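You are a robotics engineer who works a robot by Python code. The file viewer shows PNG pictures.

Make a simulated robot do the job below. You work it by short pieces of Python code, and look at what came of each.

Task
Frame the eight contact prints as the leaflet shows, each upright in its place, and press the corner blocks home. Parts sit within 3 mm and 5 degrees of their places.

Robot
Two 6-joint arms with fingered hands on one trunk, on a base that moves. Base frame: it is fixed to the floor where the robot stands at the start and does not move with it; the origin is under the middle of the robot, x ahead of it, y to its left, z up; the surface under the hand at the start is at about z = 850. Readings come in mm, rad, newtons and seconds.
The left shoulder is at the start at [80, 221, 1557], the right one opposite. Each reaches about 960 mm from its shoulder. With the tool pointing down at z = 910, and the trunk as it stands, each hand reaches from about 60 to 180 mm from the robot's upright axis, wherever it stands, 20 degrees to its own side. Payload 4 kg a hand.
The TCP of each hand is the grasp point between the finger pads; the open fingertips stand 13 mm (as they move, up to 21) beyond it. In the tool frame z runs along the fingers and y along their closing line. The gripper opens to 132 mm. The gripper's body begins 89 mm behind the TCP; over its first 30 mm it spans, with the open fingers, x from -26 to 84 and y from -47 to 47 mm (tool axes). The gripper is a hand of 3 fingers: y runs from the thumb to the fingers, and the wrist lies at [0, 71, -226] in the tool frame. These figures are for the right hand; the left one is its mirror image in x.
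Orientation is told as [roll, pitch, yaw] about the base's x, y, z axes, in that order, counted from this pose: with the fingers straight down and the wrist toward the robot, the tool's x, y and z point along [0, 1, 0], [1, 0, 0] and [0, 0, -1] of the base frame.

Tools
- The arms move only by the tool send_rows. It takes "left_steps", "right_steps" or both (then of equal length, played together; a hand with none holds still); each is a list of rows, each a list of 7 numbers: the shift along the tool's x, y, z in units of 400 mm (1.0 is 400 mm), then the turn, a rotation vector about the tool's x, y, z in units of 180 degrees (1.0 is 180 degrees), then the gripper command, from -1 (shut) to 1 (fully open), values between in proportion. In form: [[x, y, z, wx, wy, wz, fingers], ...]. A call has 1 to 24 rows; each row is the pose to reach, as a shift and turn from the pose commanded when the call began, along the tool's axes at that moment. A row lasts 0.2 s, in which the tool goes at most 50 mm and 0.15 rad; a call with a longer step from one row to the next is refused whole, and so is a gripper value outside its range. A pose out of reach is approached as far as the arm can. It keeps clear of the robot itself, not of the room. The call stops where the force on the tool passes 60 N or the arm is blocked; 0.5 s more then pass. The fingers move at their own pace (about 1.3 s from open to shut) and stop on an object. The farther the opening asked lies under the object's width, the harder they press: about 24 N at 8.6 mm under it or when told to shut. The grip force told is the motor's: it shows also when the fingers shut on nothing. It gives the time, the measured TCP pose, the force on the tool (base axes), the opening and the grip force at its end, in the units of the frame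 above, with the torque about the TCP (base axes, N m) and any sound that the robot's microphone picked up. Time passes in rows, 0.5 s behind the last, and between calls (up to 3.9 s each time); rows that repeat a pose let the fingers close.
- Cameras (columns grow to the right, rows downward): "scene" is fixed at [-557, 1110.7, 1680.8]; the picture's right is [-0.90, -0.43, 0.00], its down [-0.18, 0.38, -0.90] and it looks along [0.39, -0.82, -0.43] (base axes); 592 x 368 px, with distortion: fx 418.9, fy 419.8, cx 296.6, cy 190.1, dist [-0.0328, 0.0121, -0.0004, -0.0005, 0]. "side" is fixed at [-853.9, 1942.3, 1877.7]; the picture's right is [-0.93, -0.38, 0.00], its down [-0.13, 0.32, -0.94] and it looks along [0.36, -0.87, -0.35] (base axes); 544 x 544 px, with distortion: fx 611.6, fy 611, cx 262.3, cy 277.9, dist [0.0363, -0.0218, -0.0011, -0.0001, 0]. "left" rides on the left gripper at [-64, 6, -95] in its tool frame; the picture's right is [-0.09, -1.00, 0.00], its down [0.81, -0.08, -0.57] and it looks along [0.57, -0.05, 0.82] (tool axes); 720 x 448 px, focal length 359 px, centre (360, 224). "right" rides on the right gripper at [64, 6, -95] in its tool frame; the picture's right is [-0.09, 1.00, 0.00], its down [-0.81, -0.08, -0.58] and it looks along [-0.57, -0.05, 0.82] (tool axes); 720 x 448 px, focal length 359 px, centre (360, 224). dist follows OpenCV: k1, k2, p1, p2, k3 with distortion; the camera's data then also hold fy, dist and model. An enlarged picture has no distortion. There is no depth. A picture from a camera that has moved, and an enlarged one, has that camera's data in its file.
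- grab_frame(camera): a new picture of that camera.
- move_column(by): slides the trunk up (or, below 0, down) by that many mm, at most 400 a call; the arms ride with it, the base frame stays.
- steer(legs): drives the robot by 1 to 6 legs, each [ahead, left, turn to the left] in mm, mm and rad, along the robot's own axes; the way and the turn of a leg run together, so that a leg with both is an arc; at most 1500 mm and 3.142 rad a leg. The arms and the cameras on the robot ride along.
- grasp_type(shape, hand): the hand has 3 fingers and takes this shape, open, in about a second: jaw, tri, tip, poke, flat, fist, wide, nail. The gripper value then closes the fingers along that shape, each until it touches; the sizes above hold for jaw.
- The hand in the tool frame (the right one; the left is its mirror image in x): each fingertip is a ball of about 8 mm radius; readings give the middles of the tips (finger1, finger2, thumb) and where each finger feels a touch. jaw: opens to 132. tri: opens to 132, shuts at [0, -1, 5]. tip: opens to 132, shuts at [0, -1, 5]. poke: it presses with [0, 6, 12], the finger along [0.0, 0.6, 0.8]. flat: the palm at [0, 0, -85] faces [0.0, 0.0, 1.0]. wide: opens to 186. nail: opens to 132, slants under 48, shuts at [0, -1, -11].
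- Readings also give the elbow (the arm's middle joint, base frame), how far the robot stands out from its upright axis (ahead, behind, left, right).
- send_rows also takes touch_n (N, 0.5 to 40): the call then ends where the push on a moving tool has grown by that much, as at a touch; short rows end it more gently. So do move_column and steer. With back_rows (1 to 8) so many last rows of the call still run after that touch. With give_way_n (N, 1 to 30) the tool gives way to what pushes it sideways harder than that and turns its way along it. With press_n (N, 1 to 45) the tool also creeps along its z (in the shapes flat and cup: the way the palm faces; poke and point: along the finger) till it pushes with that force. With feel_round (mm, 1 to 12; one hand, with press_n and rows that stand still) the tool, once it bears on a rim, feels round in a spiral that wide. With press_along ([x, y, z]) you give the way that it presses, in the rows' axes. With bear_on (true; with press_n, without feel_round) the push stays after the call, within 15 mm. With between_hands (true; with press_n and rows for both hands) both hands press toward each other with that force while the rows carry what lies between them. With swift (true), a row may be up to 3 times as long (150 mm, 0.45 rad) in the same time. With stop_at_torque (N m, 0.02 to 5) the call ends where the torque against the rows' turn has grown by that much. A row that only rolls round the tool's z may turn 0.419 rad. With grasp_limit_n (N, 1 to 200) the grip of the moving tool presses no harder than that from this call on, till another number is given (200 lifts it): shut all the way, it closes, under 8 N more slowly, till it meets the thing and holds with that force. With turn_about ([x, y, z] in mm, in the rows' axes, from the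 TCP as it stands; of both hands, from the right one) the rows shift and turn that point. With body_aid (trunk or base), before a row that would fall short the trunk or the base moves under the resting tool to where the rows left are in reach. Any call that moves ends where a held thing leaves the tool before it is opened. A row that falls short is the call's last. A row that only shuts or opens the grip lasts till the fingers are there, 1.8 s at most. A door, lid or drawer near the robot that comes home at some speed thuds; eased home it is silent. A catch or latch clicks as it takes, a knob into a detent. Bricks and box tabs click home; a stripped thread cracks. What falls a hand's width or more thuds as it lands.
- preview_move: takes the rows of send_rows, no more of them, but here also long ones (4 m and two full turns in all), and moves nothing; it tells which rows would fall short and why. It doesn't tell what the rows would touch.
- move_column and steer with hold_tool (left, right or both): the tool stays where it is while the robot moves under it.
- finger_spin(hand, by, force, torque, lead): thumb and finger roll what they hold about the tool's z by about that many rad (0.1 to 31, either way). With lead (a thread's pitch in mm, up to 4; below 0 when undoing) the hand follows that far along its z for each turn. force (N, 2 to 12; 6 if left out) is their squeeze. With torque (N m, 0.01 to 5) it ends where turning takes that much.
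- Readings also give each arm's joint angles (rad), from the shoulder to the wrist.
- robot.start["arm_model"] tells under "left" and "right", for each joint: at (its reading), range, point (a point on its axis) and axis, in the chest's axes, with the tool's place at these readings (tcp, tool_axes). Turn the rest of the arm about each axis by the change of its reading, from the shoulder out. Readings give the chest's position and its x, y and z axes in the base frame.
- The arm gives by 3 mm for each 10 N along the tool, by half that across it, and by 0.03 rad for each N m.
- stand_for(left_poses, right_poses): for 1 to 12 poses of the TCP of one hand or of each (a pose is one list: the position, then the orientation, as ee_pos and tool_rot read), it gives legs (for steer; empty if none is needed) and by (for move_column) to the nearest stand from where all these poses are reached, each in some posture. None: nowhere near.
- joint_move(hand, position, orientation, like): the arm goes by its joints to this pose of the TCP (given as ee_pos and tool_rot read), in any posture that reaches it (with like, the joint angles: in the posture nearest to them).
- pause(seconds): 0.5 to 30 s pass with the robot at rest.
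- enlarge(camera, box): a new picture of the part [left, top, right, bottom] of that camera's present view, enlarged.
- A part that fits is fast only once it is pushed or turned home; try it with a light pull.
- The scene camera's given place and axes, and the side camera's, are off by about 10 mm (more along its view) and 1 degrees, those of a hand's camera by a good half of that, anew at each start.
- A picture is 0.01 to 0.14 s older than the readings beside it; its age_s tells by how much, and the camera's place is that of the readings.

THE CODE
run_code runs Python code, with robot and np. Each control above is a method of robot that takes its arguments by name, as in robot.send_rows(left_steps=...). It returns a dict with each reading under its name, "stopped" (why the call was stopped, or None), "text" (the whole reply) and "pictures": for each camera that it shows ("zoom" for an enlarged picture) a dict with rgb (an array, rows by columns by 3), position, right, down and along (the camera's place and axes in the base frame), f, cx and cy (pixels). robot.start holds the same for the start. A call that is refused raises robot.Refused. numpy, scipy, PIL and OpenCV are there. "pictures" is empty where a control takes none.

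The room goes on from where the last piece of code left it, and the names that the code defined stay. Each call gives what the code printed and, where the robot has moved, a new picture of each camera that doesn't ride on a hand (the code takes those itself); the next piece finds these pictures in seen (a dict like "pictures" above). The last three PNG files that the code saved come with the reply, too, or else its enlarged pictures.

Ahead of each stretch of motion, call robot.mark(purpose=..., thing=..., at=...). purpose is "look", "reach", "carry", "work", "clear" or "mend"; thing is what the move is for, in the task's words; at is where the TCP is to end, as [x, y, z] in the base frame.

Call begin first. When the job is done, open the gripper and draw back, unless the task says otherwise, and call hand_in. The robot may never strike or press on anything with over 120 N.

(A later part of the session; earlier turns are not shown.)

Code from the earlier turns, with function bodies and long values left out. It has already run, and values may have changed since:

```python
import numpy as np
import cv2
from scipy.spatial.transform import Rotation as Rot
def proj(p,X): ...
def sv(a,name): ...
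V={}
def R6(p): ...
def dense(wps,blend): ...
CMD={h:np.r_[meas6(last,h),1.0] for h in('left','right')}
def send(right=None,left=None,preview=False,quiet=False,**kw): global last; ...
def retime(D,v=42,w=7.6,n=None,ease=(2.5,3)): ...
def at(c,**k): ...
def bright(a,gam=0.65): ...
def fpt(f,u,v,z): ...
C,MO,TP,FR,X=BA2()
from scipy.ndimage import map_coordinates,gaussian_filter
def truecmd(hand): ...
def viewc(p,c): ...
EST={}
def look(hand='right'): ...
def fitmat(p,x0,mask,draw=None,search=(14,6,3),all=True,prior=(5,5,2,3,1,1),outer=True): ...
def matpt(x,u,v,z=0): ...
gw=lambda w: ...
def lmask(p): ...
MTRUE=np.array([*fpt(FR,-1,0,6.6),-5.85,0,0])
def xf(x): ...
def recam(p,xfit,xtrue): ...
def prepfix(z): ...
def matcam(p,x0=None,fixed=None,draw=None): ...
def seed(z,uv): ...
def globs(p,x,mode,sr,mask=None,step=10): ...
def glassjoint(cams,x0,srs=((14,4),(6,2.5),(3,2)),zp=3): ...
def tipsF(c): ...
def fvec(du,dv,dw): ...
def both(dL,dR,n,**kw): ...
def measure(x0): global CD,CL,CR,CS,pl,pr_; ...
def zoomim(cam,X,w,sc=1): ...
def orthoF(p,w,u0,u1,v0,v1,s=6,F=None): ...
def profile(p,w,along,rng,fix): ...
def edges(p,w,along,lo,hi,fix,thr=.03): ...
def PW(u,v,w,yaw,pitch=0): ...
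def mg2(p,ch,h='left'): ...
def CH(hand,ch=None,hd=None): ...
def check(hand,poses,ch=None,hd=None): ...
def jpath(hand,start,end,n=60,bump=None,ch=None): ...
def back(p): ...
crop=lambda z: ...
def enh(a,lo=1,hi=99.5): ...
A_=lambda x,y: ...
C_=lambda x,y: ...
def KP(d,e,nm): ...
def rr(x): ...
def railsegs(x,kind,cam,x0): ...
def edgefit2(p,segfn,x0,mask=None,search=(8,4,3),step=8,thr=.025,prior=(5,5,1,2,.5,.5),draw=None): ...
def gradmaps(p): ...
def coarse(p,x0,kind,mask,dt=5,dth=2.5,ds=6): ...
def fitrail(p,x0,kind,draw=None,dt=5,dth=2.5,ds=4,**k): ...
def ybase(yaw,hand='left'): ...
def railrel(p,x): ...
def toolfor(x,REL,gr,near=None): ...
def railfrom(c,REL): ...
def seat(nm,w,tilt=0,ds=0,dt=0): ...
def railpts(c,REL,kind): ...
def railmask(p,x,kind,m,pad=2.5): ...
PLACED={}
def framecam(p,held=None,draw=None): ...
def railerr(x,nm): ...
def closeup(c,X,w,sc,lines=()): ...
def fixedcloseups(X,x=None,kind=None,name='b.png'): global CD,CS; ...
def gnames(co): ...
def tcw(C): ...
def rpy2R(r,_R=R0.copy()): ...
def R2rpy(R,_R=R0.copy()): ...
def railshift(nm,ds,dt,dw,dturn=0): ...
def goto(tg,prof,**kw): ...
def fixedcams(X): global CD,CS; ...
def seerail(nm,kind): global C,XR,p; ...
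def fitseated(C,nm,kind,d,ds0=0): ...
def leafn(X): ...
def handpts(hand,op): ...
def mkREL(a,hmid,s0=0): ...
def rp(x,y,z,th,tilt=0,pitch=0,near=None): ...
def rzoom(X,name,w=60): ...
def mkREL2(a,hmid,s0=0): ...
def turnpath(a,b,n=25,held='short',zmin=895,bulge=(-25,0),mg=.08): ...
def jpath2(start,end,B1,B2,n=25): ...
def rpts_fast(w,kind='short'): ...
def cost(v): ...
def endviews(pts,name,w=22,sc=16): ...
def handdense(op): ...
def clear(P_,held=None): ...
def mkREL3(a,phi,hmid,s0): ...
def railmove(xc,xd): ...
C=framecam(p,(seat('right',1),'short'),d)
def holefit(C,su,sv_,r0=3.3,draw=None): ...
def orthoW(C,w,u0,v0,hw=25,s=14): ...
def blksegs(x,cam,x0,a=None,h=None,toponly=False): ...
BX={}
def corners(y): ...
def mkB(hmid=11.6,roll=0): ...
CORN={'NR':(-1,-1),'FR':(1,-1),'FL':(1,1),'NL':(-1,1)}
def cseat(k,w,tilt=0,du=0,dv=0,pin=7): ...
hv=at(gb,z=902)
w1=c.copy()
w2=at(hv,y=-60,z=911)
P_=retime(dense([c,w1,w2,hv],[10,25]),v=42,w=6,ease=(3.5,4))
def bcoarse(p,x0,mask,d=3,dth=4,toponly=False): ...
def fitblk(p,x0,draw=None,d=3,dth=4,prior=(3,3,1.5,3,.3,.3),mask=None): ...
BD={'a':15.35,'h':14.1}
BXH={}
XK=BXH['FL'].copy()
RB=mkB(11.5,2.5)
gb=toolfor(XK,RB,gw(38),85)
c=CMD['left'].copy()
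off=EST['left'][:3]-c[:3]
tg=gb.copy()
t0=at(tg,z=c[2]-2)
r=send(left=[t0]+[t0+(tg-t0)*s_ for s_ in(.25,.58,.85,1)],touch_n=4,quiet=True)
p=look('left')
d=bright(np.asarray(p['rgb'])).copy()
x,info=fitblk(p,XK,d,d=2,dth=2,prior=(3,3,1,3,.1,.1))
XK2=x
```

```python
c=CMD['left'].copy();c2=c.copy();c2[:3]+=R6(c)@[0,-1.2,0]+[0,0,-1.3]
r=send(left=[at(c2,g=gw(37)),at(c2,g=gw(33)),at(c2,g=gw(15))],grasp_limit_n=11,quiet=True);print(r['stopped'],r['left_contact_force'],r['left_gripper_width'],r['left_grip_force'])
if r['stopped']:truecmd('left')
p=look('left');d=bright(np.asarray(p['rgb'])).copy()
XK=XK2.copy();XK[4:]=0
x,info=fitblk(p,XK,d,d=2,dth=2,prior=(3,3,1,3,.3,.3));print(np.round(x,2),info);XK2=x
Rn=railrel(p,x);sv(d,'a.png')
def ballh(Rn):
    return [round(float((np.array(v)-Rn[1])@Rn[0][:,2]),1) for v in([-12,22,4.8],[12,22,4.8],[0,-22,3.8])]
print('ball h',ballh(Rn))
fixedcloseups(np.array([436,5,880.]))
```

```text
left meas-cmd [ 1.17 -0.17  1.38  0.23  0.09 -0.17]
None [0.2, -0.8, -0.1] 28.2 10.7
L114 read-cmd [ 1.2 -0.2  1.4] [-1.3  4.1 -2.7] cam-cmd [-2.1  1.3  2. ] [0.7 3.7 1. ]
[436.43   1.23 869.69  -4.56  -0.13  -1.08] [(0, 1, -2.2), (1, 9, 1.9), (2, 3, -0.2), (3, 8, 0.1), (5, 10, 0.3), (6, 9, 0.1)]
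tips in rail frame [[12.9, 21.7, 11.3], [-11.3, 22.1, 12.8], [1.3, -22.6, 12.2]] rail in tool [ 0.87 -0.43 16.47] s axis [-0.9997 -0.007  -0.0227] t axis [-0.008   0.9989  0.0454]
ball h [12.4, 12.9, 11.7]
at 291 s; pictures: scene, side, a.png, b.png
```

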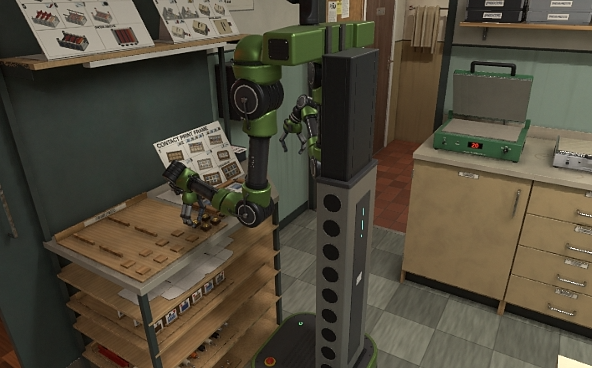

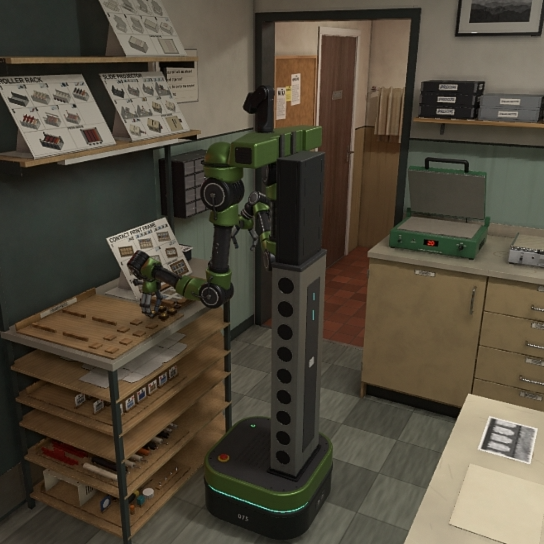

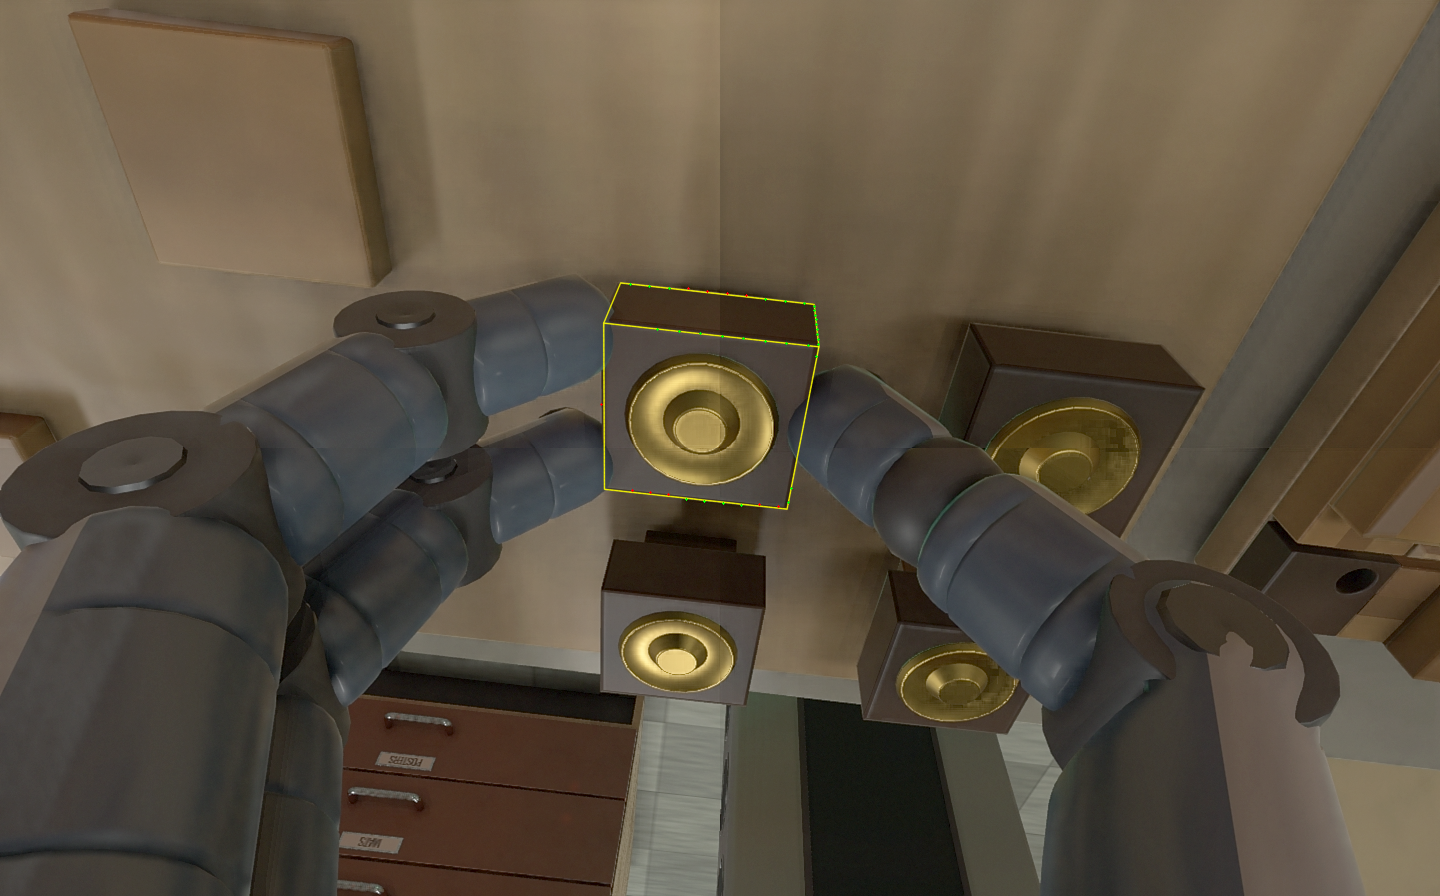

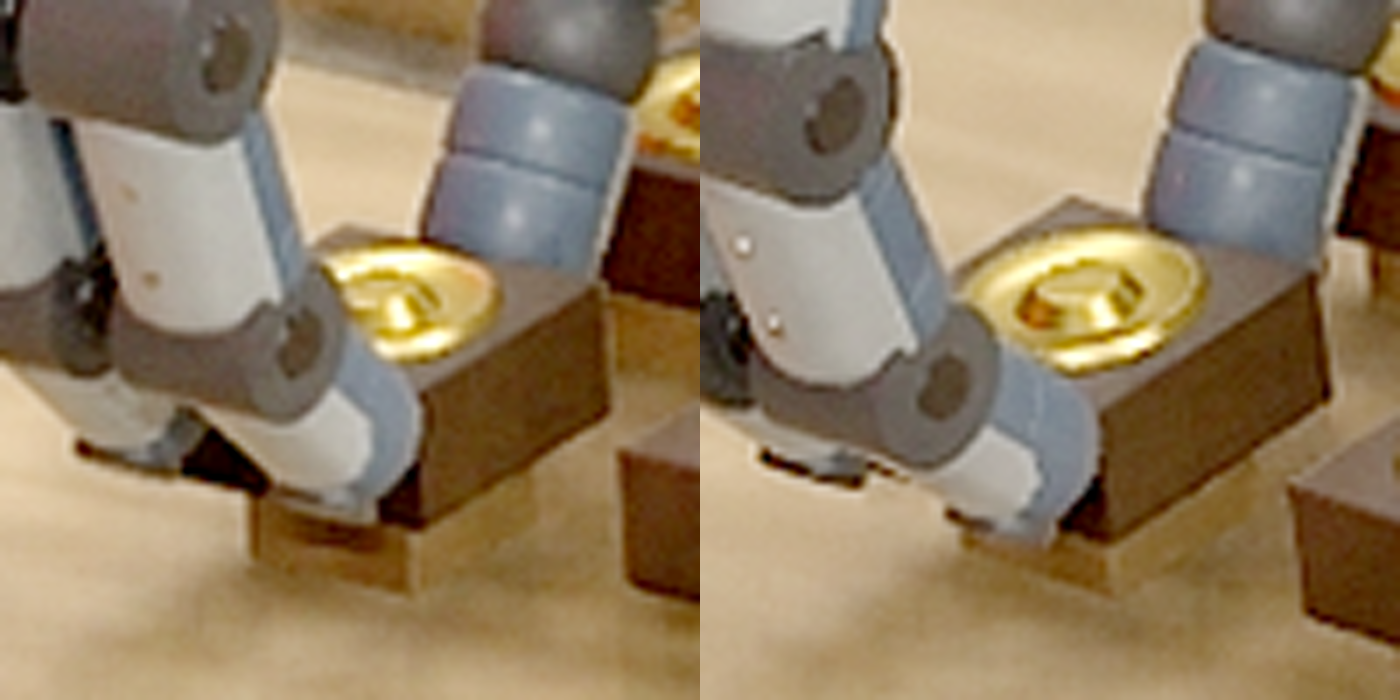

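```python
c=CMD['left'].copy();RBn=Rn
hov=toolfor(cseat('NR',23,7),RBn,c[6],85)
robot.mark(purpose='carry',thing='corner block',at=[float(v) for v in hov[:3]])
r=goto(at(c,z=c[2]+30),[.08,.25,.55,.85,1],quiet=True);print(r['stopped'],r['left_contact_force'],r['left_gripper_width'],r['left_grip_force'])
p=look('left');d=bright(np.asarray(p['rgb'])).copy()
x0=railfrom(EST['left'],RBn)
x,info=fitblk(p,x0,d,d=1.5,dth=2,prior=(3,3,1,3,1,1));print(np.round(x0,2),np.round(x,2),info)
Rn=railrel(p,x);sv(d,'a.png');print('ball h',ballh(Rn))
fixedcloseups(np.array([436,2,890.]))
```

```text
left meas-cmd [ 0.17  0.13  0.88  0.23 -0.08 -0.05]
None [-0.2, 0.1, -0.4] 28.2 11.1
L115 read-cmd [0.2 0.1 0.9] [ 1.6  3.9 -0.7] cam-cmd [-0.8  1.   1. ] [-0.5  3.7 -1.2]
[436.52   1.26 899.02  -4.57  -0.09  -1.09] [436.15   1.07 898.18  -4.46  -0.64  -1.41] [(1, 9, 0.1), (2, 3, -0.1), (3, 8, 0.0), (5, 10, 0.0), (6, 9, -0.0)]
tips in rail frame [[13.3, 21.8, 12.2], [-10.8, 22.2, 13.9], [1.7, -22.6, 12.8]] rail in tool [ 1.22 -0.68 17.29] s axis [-0.9996 -0.0048 -0.0282] t axis [-0.0063  0.9985  0.0551]
ball h [13.4, 14.0, 12.3]
at 293 s; pictures: scene, side, a.png, b.png
```

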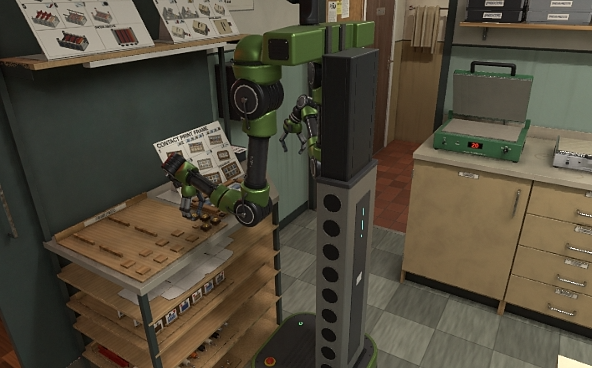

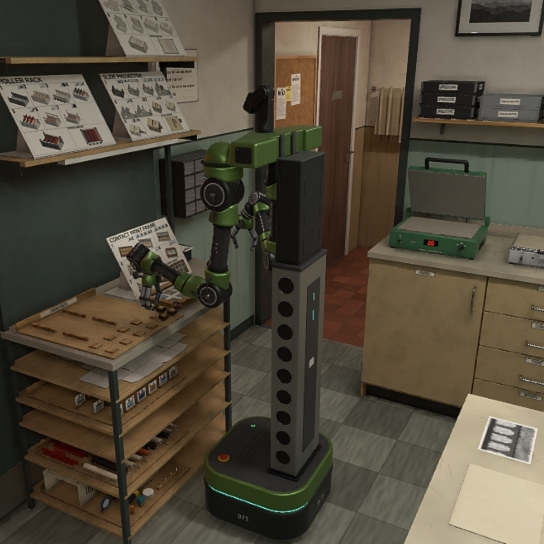

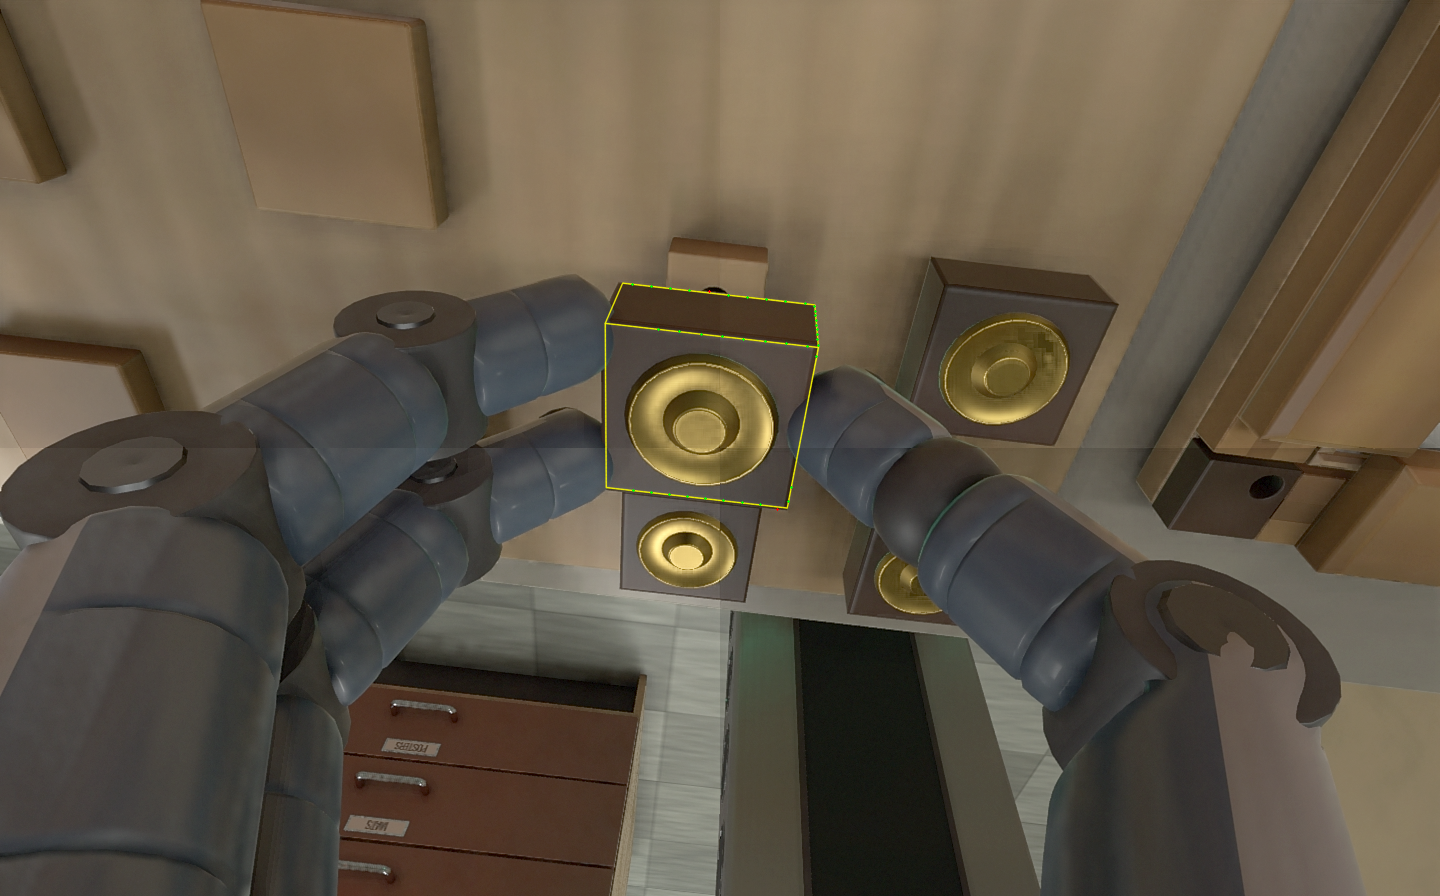

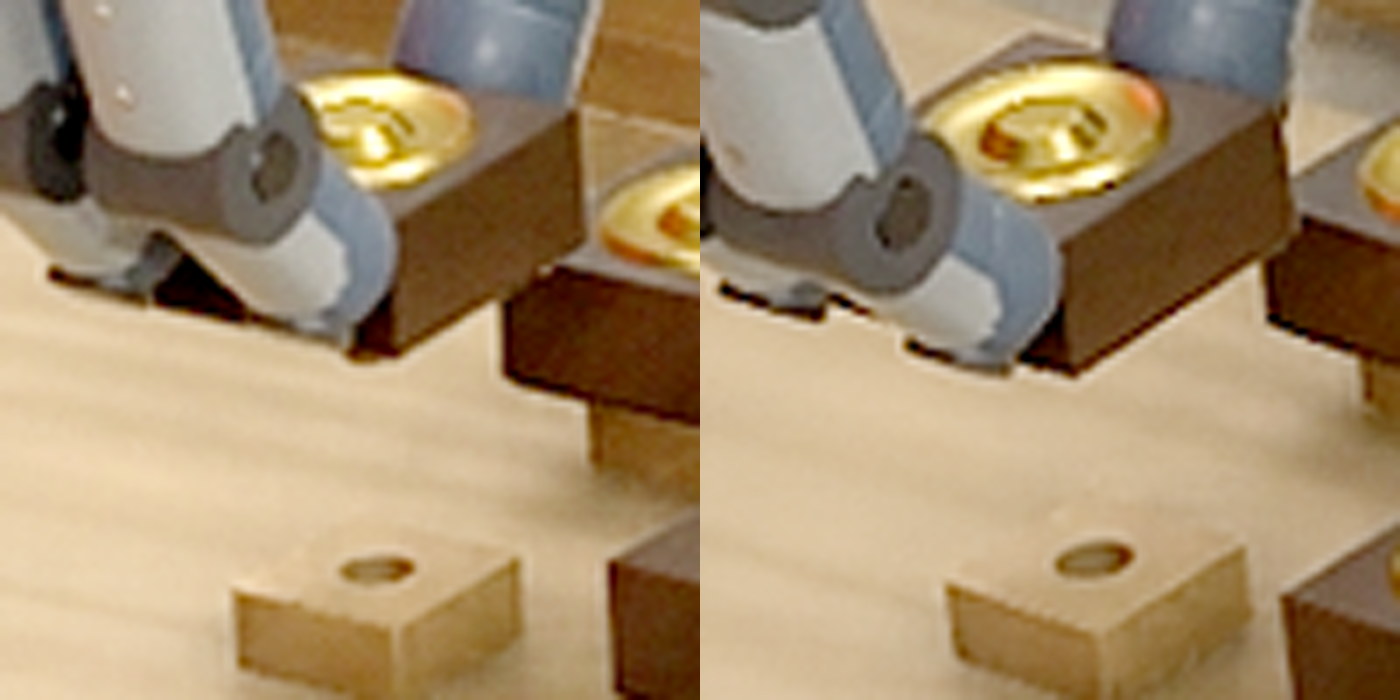

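```python
pp=viewc(V['L114'],V['L114']['est']);x0=XK2.copy();x0[4:]=0
x,info=fitblk(pp,x0,None,d=1,dth=1,prior=(3,3,1,3,.02,.02));print(np.round(x,2),info);RBn=railrel(pp,x)
c=CMD['left'].copy()
hov=toolfor(cseat('NR',23.5,2,-0.6,-0.2,pin=0),RBn,c[6],85);print(np.round(hov,1))
w1=at(hov,z=912,y=hov[1]+25,x=hov[0]+4)
P_=retime(dense([c,w1,hov],[15]),v=42,w=6,ease=(3,4));print(len(P_),check('left',P_))
r=send(left=list(P_),quiet=True);print(r['stopped'],r['left_contact_force'],r['left_gripper_width'],r['left_grip_force'])
if r['stopped']:truecmd('left')
def blkmask(p,x,m,pad=1.5):
    a=BD['a']+pad;P=np.array([matpt(x,i*a,j*a,h) for i in(-1,1) for j in(-1,1) for h in(0,BD['h']+1)])
    if ((P-p['position'])@p['along']).min()>20:cv2.fillConvexPoly(m,cv2.convexHull(np.round(np.clip(proj(p,P),-8e3,8e3)).astype(np.int32)),1)
    return m
BPL={}
def framecam2(p,xb=None,draw=None):
    m=lmask(p)
    for x,kind in PLACED.values():railmask(p,x,kind,m)
    for x in list(BPL.values())+([xb] if xb is not None else []):blkmask(p,x,m)
    x,info=fitmat(p,MTRUE,m,draw,search=(14,7,4,3),prior=(5,5,2,1,.5,.5),outer=False)
    print('  mat',np.round(x-MTRUE,2),info);return recam(p,x,MTRUE)
def blkerr(x,k):
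    R0_,t0=xf(cseat(k,0,0,pin=0));R,t_=xf(x);o=R0_.T@(t_-t0);e=Rot.from_matrix(R0_.T@R).as_euler('xyz',degrees=True)
    print(f'{k}: du {o[0]:.2f} dv {o[1]:.2f} w {o[2]:.2f} | turn {e[2]:.2f} rx {e[0]:.2f} ry {e[1]:.2f}');return np.r_[o,e[2],e[0],e[1]]
def seeblk(k):
    global p,C
    p=look('left');d=bright(np.asarray(p['rgb'])).copy()
    C=framecam2(p,railfrom(EST['left'],RBn),d);x=railfrom(tcw(C),RBn);e=blkerr(x,k)
    for A,B in blksegs(x,C,x):cv2.line(d,*[tuple(np.round(q*16).astype(int).tolist()) for q in proj(C,[A,B])],(0,255,255),1,cv2.LINE_AA,4)
    for nm,(xr,kind) in PLACED.items():
        for A,B in railsegs(xr,kind,C,xr):
            Z=np.linspace(A,B,30);Z=Z[(Z-C['position'])@C['along']>25]
            if len(Z)>1:cv2.polylines(d,[np.round(np.clip(proj(C,Z),-1e4,1e4)*16).astype(np.int32)],False,(255,0,255),1,cv2.LINE_AA,4)
    sv(d,'a.png');return x,e
xb,e=seeblk('NR')
z=rzoom(fpt(FR,-85,-146,20),'b.png',45)
```

```text
[436.31   1.29 869.96  -4.72  -0.    -0.  ] [(0, 1, -1.9), (1, 5, 0.3), (2, 4, -0.1), (3, 8, 1.2), (5, 10, -0.5), (6, 9, 0.2)]
tips in rail frame [[12.7, 21.7, 11.2], [-11.5, 22.0, 12.3], [1.3, -22.7, 12.0]] rail in tool [ 0.99 -0.37 16.2 ] s axis [-0.9999 -0.0106 -0.004 ] t axis [-0.0107  0.999   0.043 ]
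[ 369.  -415.7  901.6    0.2   -4.5   84.9   -0.8]
14 0.15/1.92 0.18/1.93 0.23/1.93 0.29/1.91 0.35/1.89 0.4/1.85 0.45/1.79 0.5/1.73 0.55/1.65 0.6/1.55 0.61/1.46 0.59/1.38 0.58/1.32 0.58/1.3
left meas-cmd [-0.51  0.8   0.02  0.16  0.11 -0.06]
None [-0.2, -0.9, -0.7] 28.2 11.0
L116 read-cmd [-0.5  0.8  0. ] [-1.7  3.  -0.8] cam-cmd [-2.   1.8 -0.7] [-2.5  5.4  0.5]
  mat [-0.61  0.45  0.24  0.26 -0.25  0.03] (68, 0.07, 1.0)
NR: du -1.93 dv 0.74 w 22.26 | turn -0.27 rx 2.12 ry 0.17
at 296 s; pictures: scene, side, a.png, b.png
```

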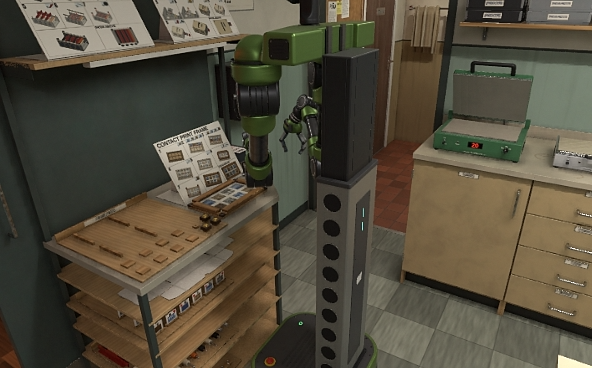

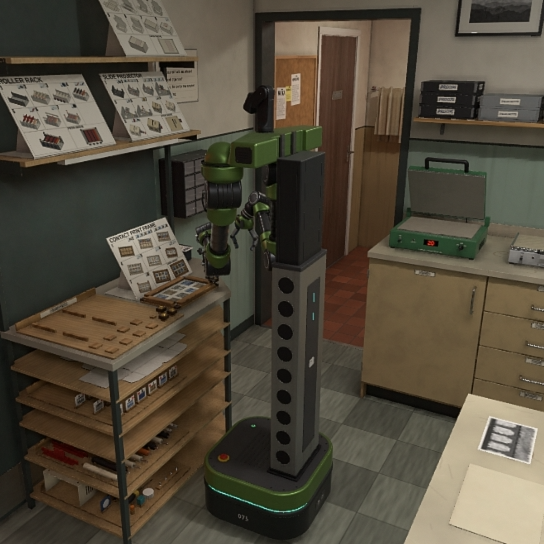

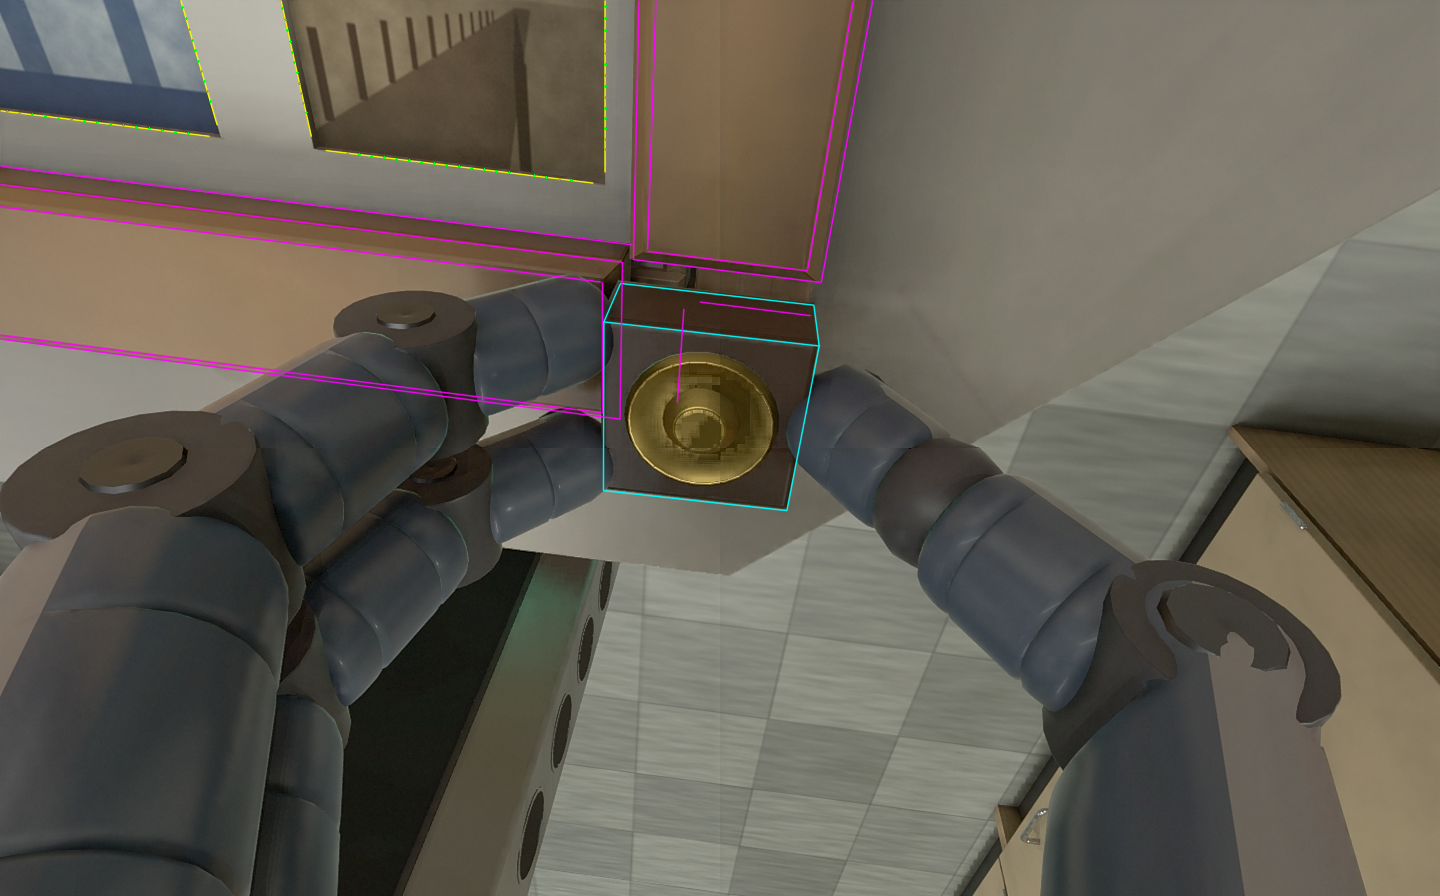

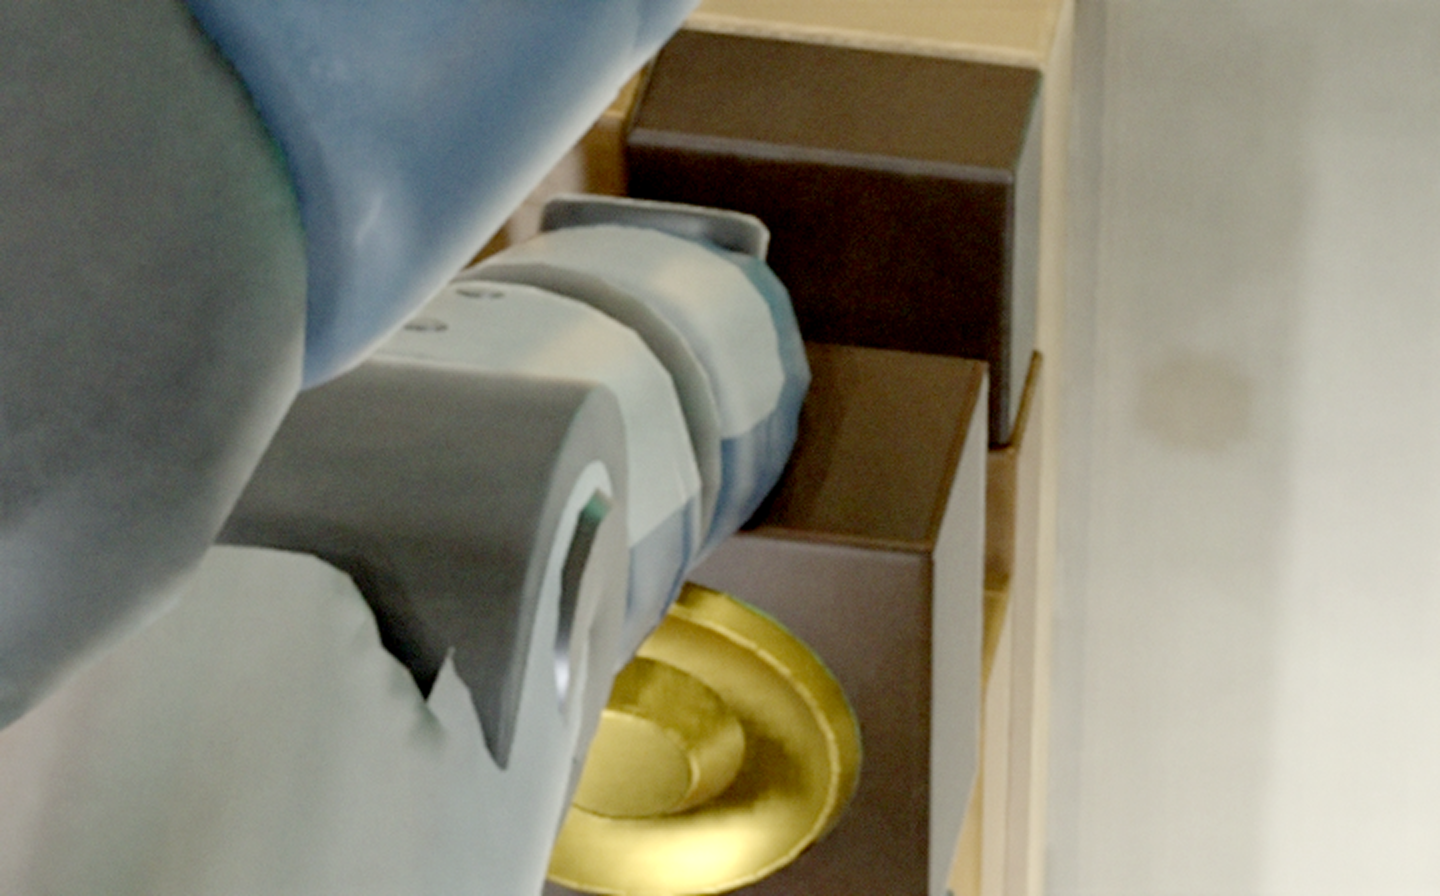

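```python
def fshift(du,dv,dw,dturn=0):
    c=CMD['left'].copy();c[:3]+=fpt(FR,du,dv,dw)-fpt(FR,0,0,0);c[5]+=dturn;return c
t1=fshift(0.8,-0.3,-1,0.2);t2=fshift(0.8,-0.3,-8,0.2)
r=send(left=[t1]+[t1+(t2-t1)*s_ for s_ in(.22,.42,.6,.75,.88,1)],touch_n=2.5,quiet=True);print(r['stopped'],r['left_contact_force'],r['left_wrist_torque'],r['left_gripper_width'])
if r['stopped']:truecmd('left')
xb,e=seeblk('NR')
z=rzoom(fpt(FR,-85,-146,20),'b.png',45)
```

```text
left meas-cmd [ 0.93 -1.52  3.82  0.16  0.11 -0.26]
stopped in row 6 (left hand): the force on the tool changed by as much as was asked; the commanded pose now lies on the row's line, as far along as the tool got [-2.0, 0.0, -0.5] [-0.03, 0.04, 0.0] 28.3
truecmd [ 369.41 -416.15  896.51    0.18   -4.47   85.05] was [ 370.7  -417.6   897.4     0.34   -4.35   84.8 ] rms 0.26
L117 read-cmd [ 1.3 -1.5  0.9] [-1.7  3.  -4.2] cam-cmd [-0.7  0.8 -0.3] [-0.3  5.9 -3.6]
  mat [-0.39  0.73  1.2   0.31 -0.29  0.07] (72, 0.09, 1.0)
NR: du -0.25 dv -1.19 w 16.63 | turn -0.31 rx 2.22 ry 0.15
at 298 s; pictures: scene, side, a.png, b.png
```

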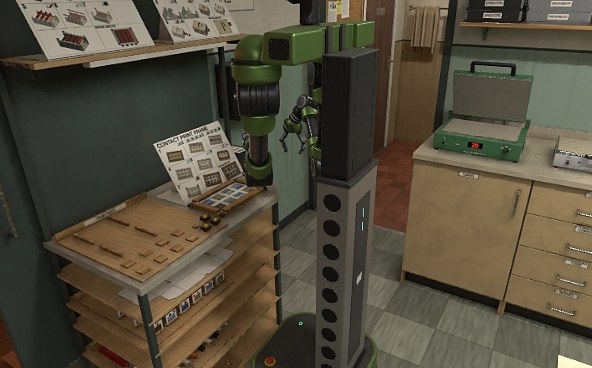

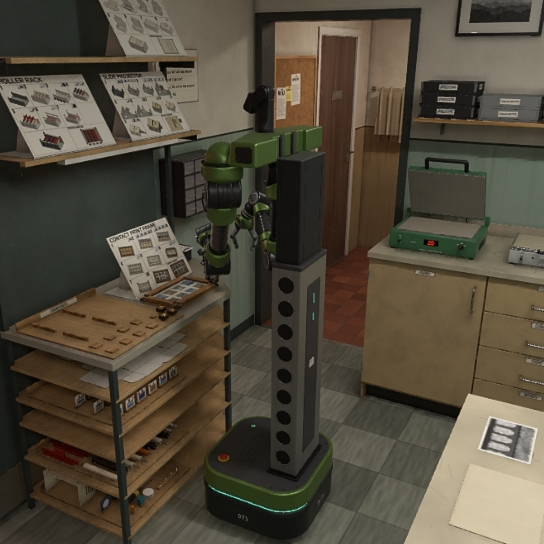

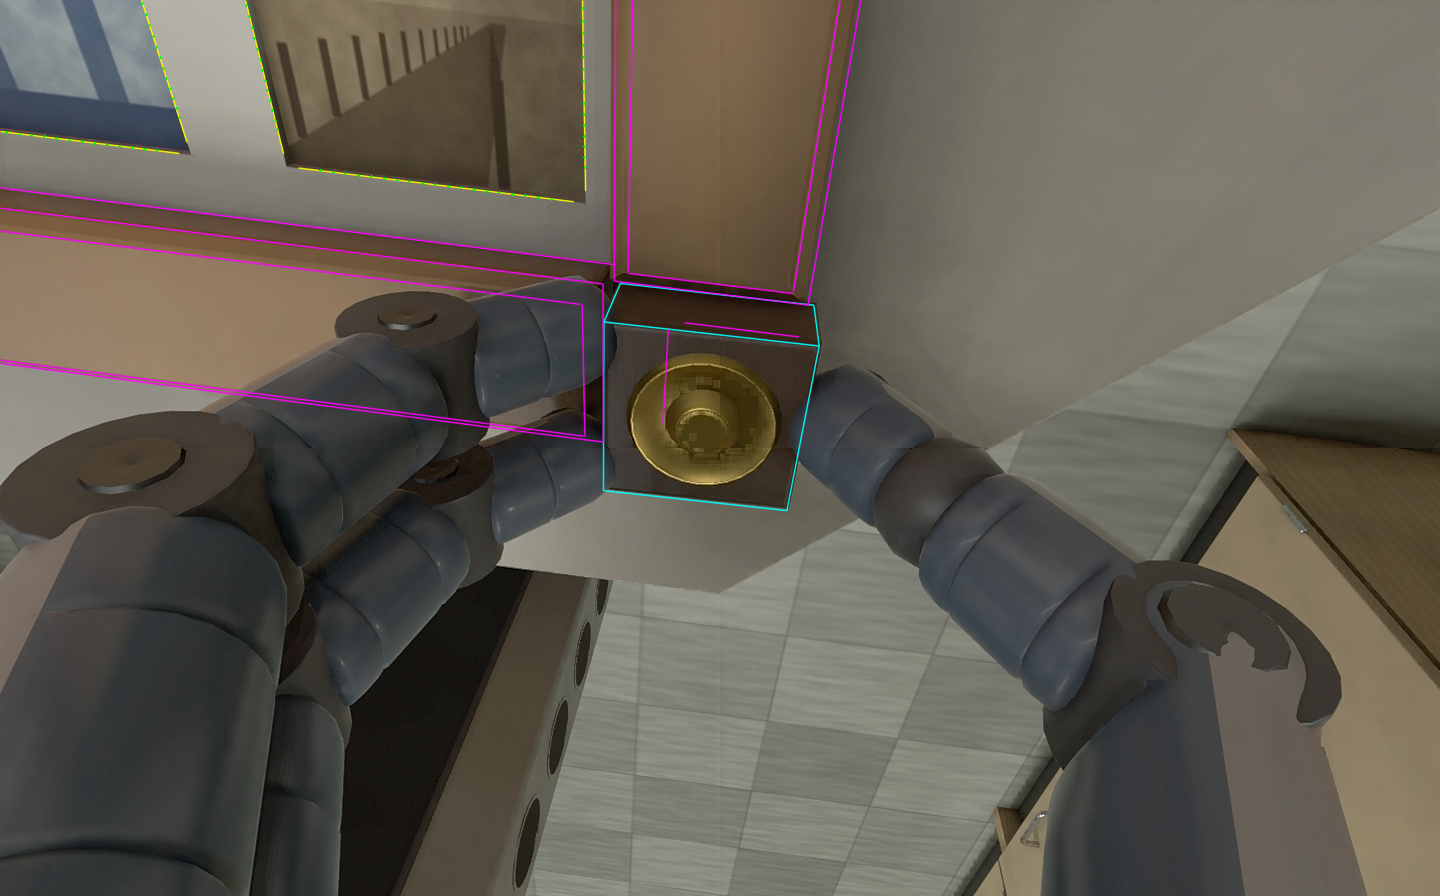

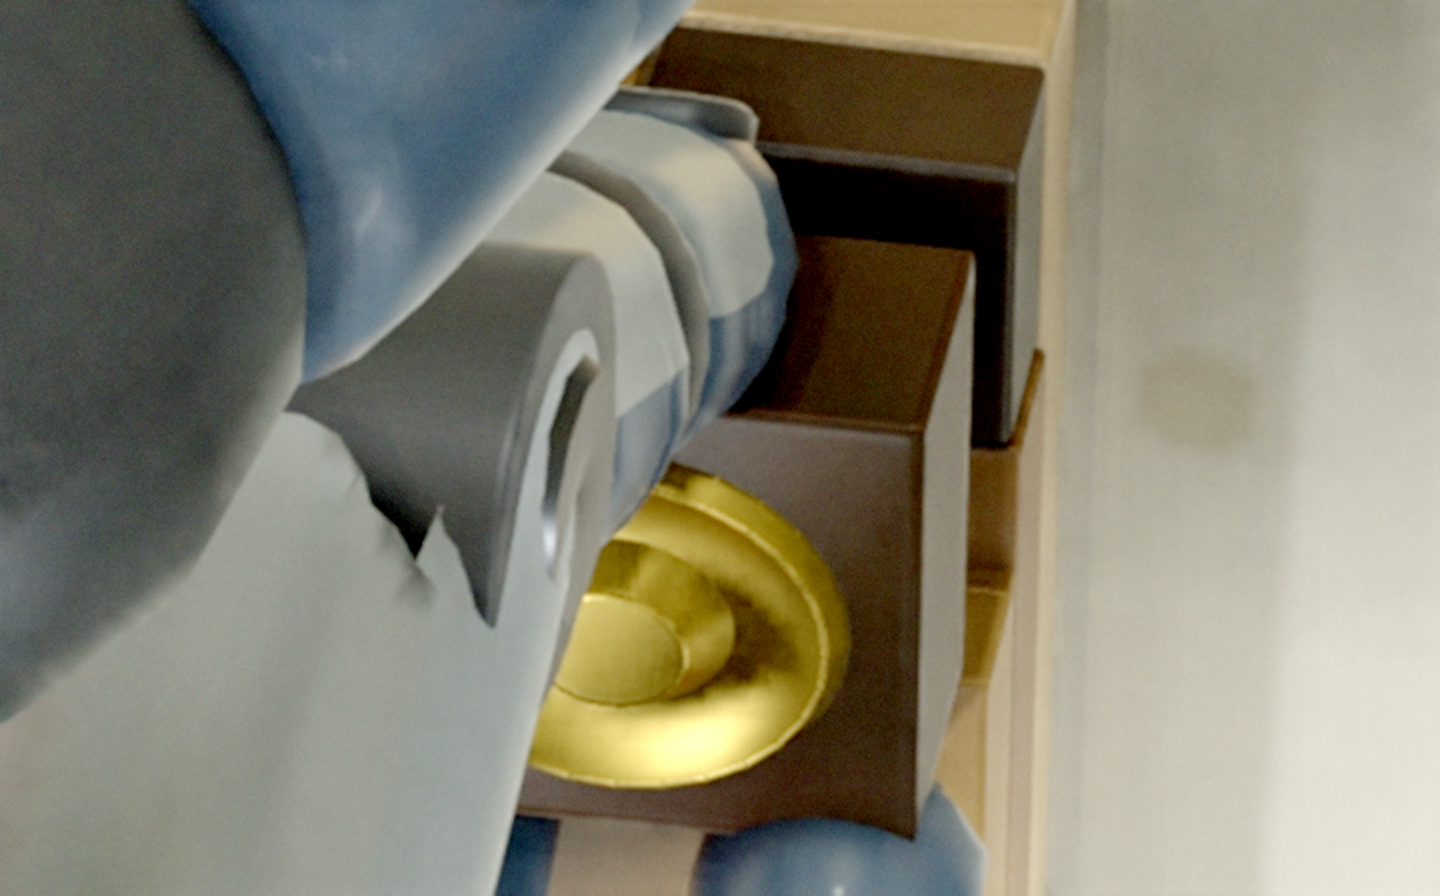

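```python
t1=fshift(-0.4,1.8,0.2,0.2)
r=send(left=[t1,t1],quiet=True);print(r['stopped'],r['left_contact_force'],r['left_wrist_torque'],r['left_gripper_width'])
if r['stopped']:truecmd('left')
xb,e=seeblk('NR')
z=rzoom(fpt(FR,-85,-146,20),'b.png',45)
```

```text
left meas-cmd [0.31 0.42 0.49 0.33 0.06 0.01]
None [0.7, -0.4, -0.1] [-0.04, 0.01, 0.01] 28.3
L118 read-cmd [0.3 0.4 0.5] [-0.5  5.9  0.6] cam-cmd [-1.1  0.5 -0.4] [-2.   6.7  1.9]
  mat [-0.71  1.16  0.74  0.27 -0.31  0.09] (71, 0.07, 1.0)
NR: du -0.93 dv 0.81 w 17.04 | turn 0.18 rx 2.21 ry 0.22
at 298 s; pictures: scene, side, a.png, b.png
```

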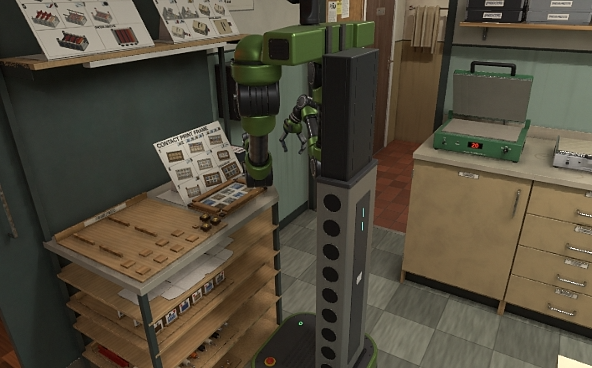

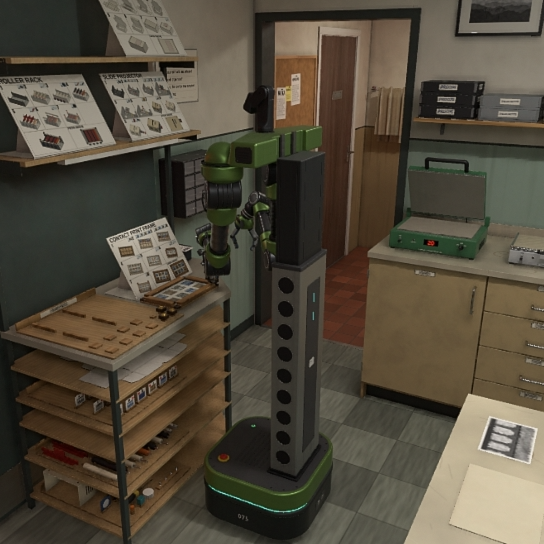

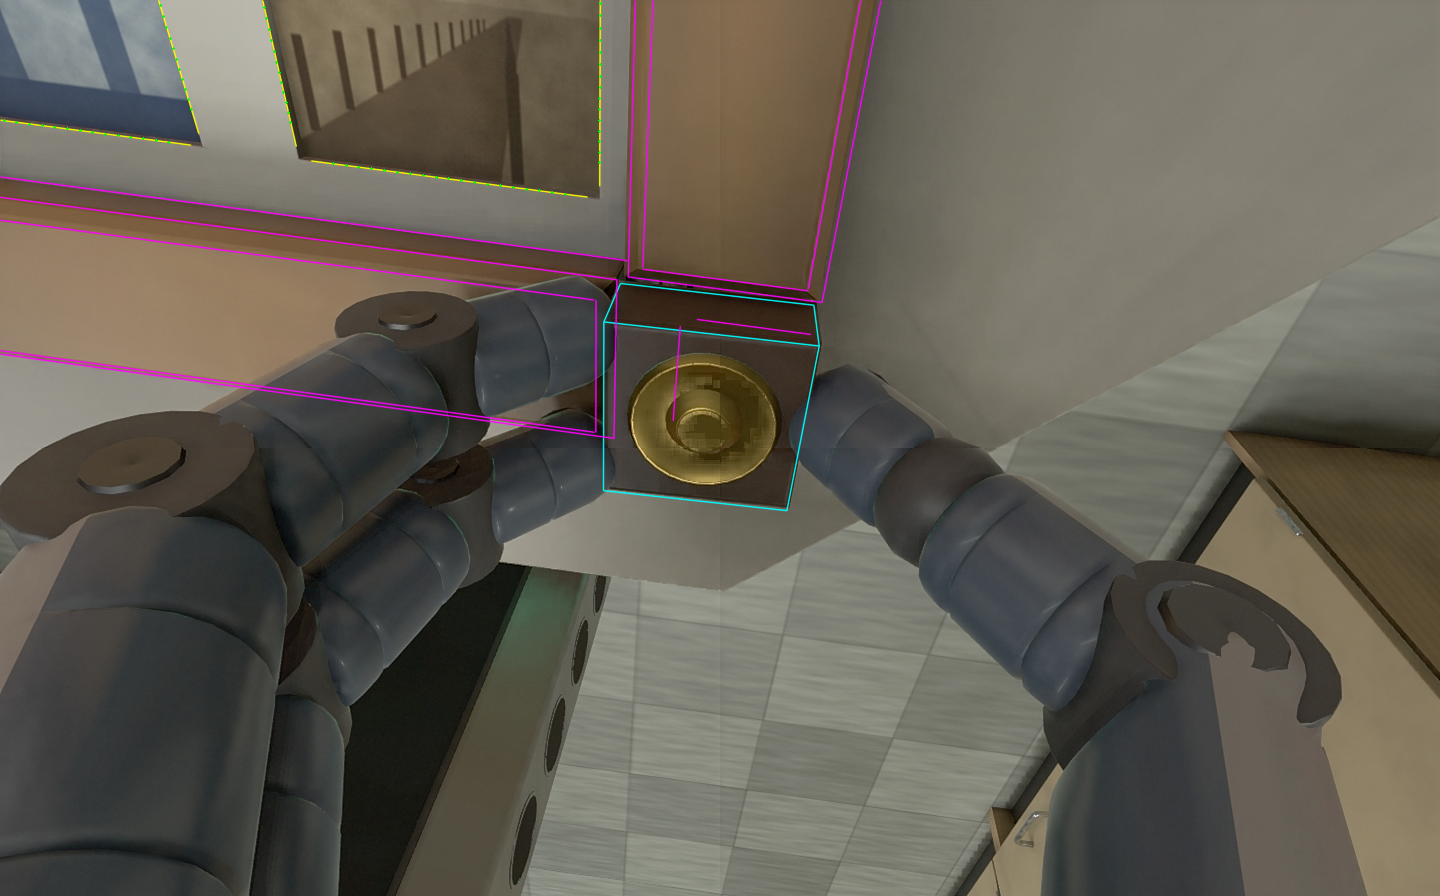

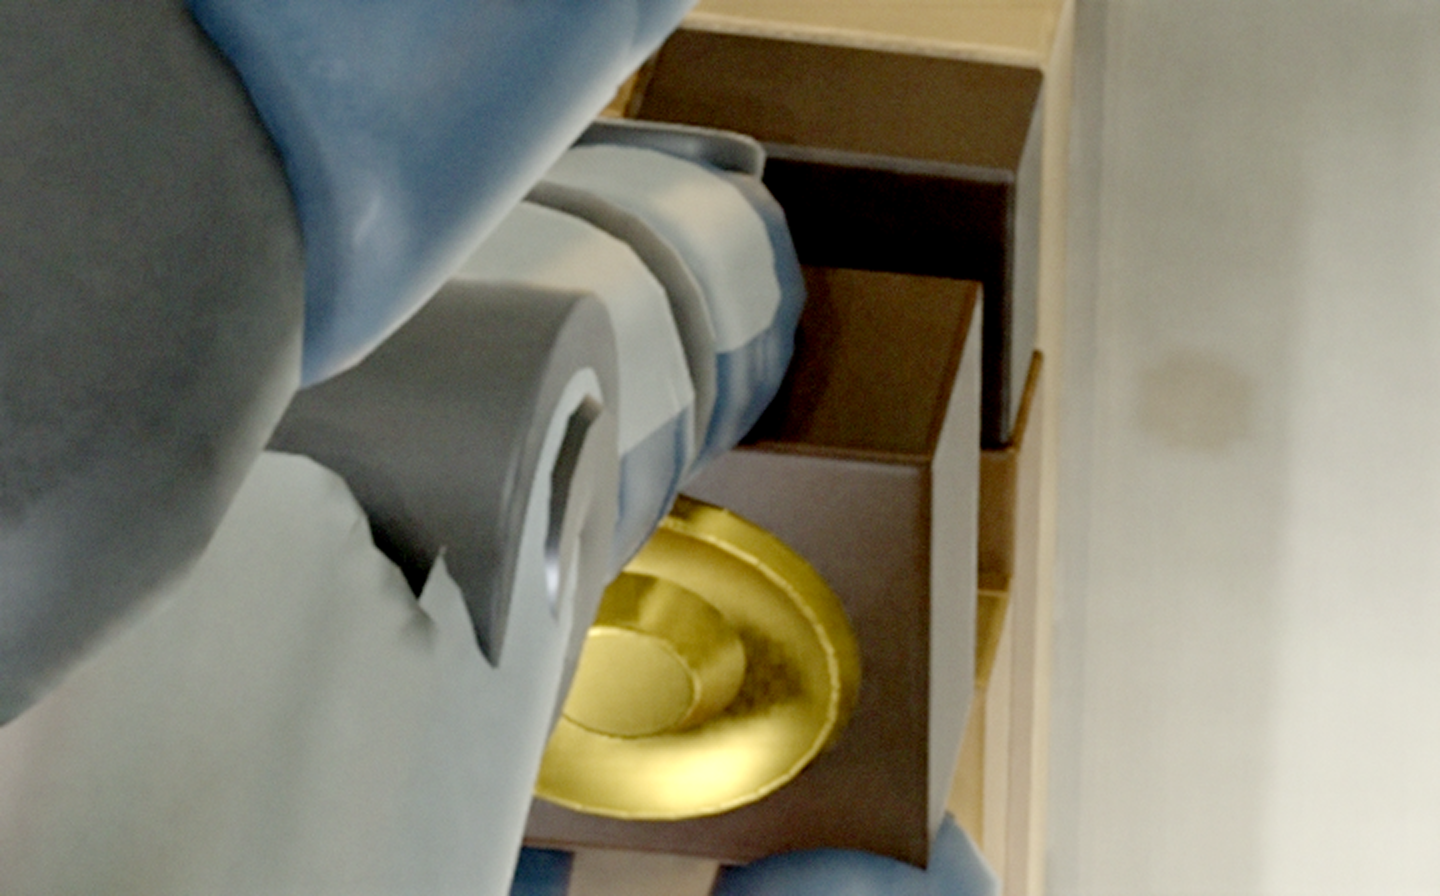

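```python
c=CMD['left'].copy()
r=send(left=[at(c,g=gw(38))],quiet=True);print(r['stopped'],r['left_contact_force'],r['left_gripper_width']);print([l for l in r['text'].split('\n') if 'sound' in l or 'hear' in l or 'click' in l])
if r['stopped']:truecmd('left')
def seeseated(k,w=8.6,d_=2):
    global p,C
    p=look('left');d=bright(np.asarray(p['rgb'])).copy();x0=cseat(k,w,0,pin=0)
    C=framecam2(p,x0,d);m=lmask(C);x1=bcoarse(C,x0,m,d_,3,toponly=True)
    x,info=edgefit2(C,lambda y:blksegs(y,C,x0,toponly=True),x1,m,search=(5,3,2.5),prior=(3,3,6,3,.3,.3),draw=d);print('  ',info);sv(d,'a.png');return x,blkerr(x,k)
xb,e=seeseated('NR')
z=rzoom(fpt(FR,-85,-146,20),'b.png',45)
```

```text
left meas-cmd [0.21 0.52 0.49 0.33 0.06 0.01]
None [-1.3, -0.3, 0.3] 37.1
[]
L119 read-cmd [0.2 0.5 0.5] [-0.5  5.9  0.6] cam-cmd [-1.1  0.6 -0.4] [-1.3  6.7  2. ]
  mat [-0.65  1.11  0.71  0.26 -0.33  0.09] (70, 0.1, 1.0)
   [(0, 10, -1.1), (1, 10, 0.2), (2, 10, -0.1), (3, 10, 0.1)]
NR: du -0.54 dv 0.73 w 8.80 | turn -0.85 rx 0.09 ry -1.29
at 300 s; pictures: scene, side, a.png, b.png
```

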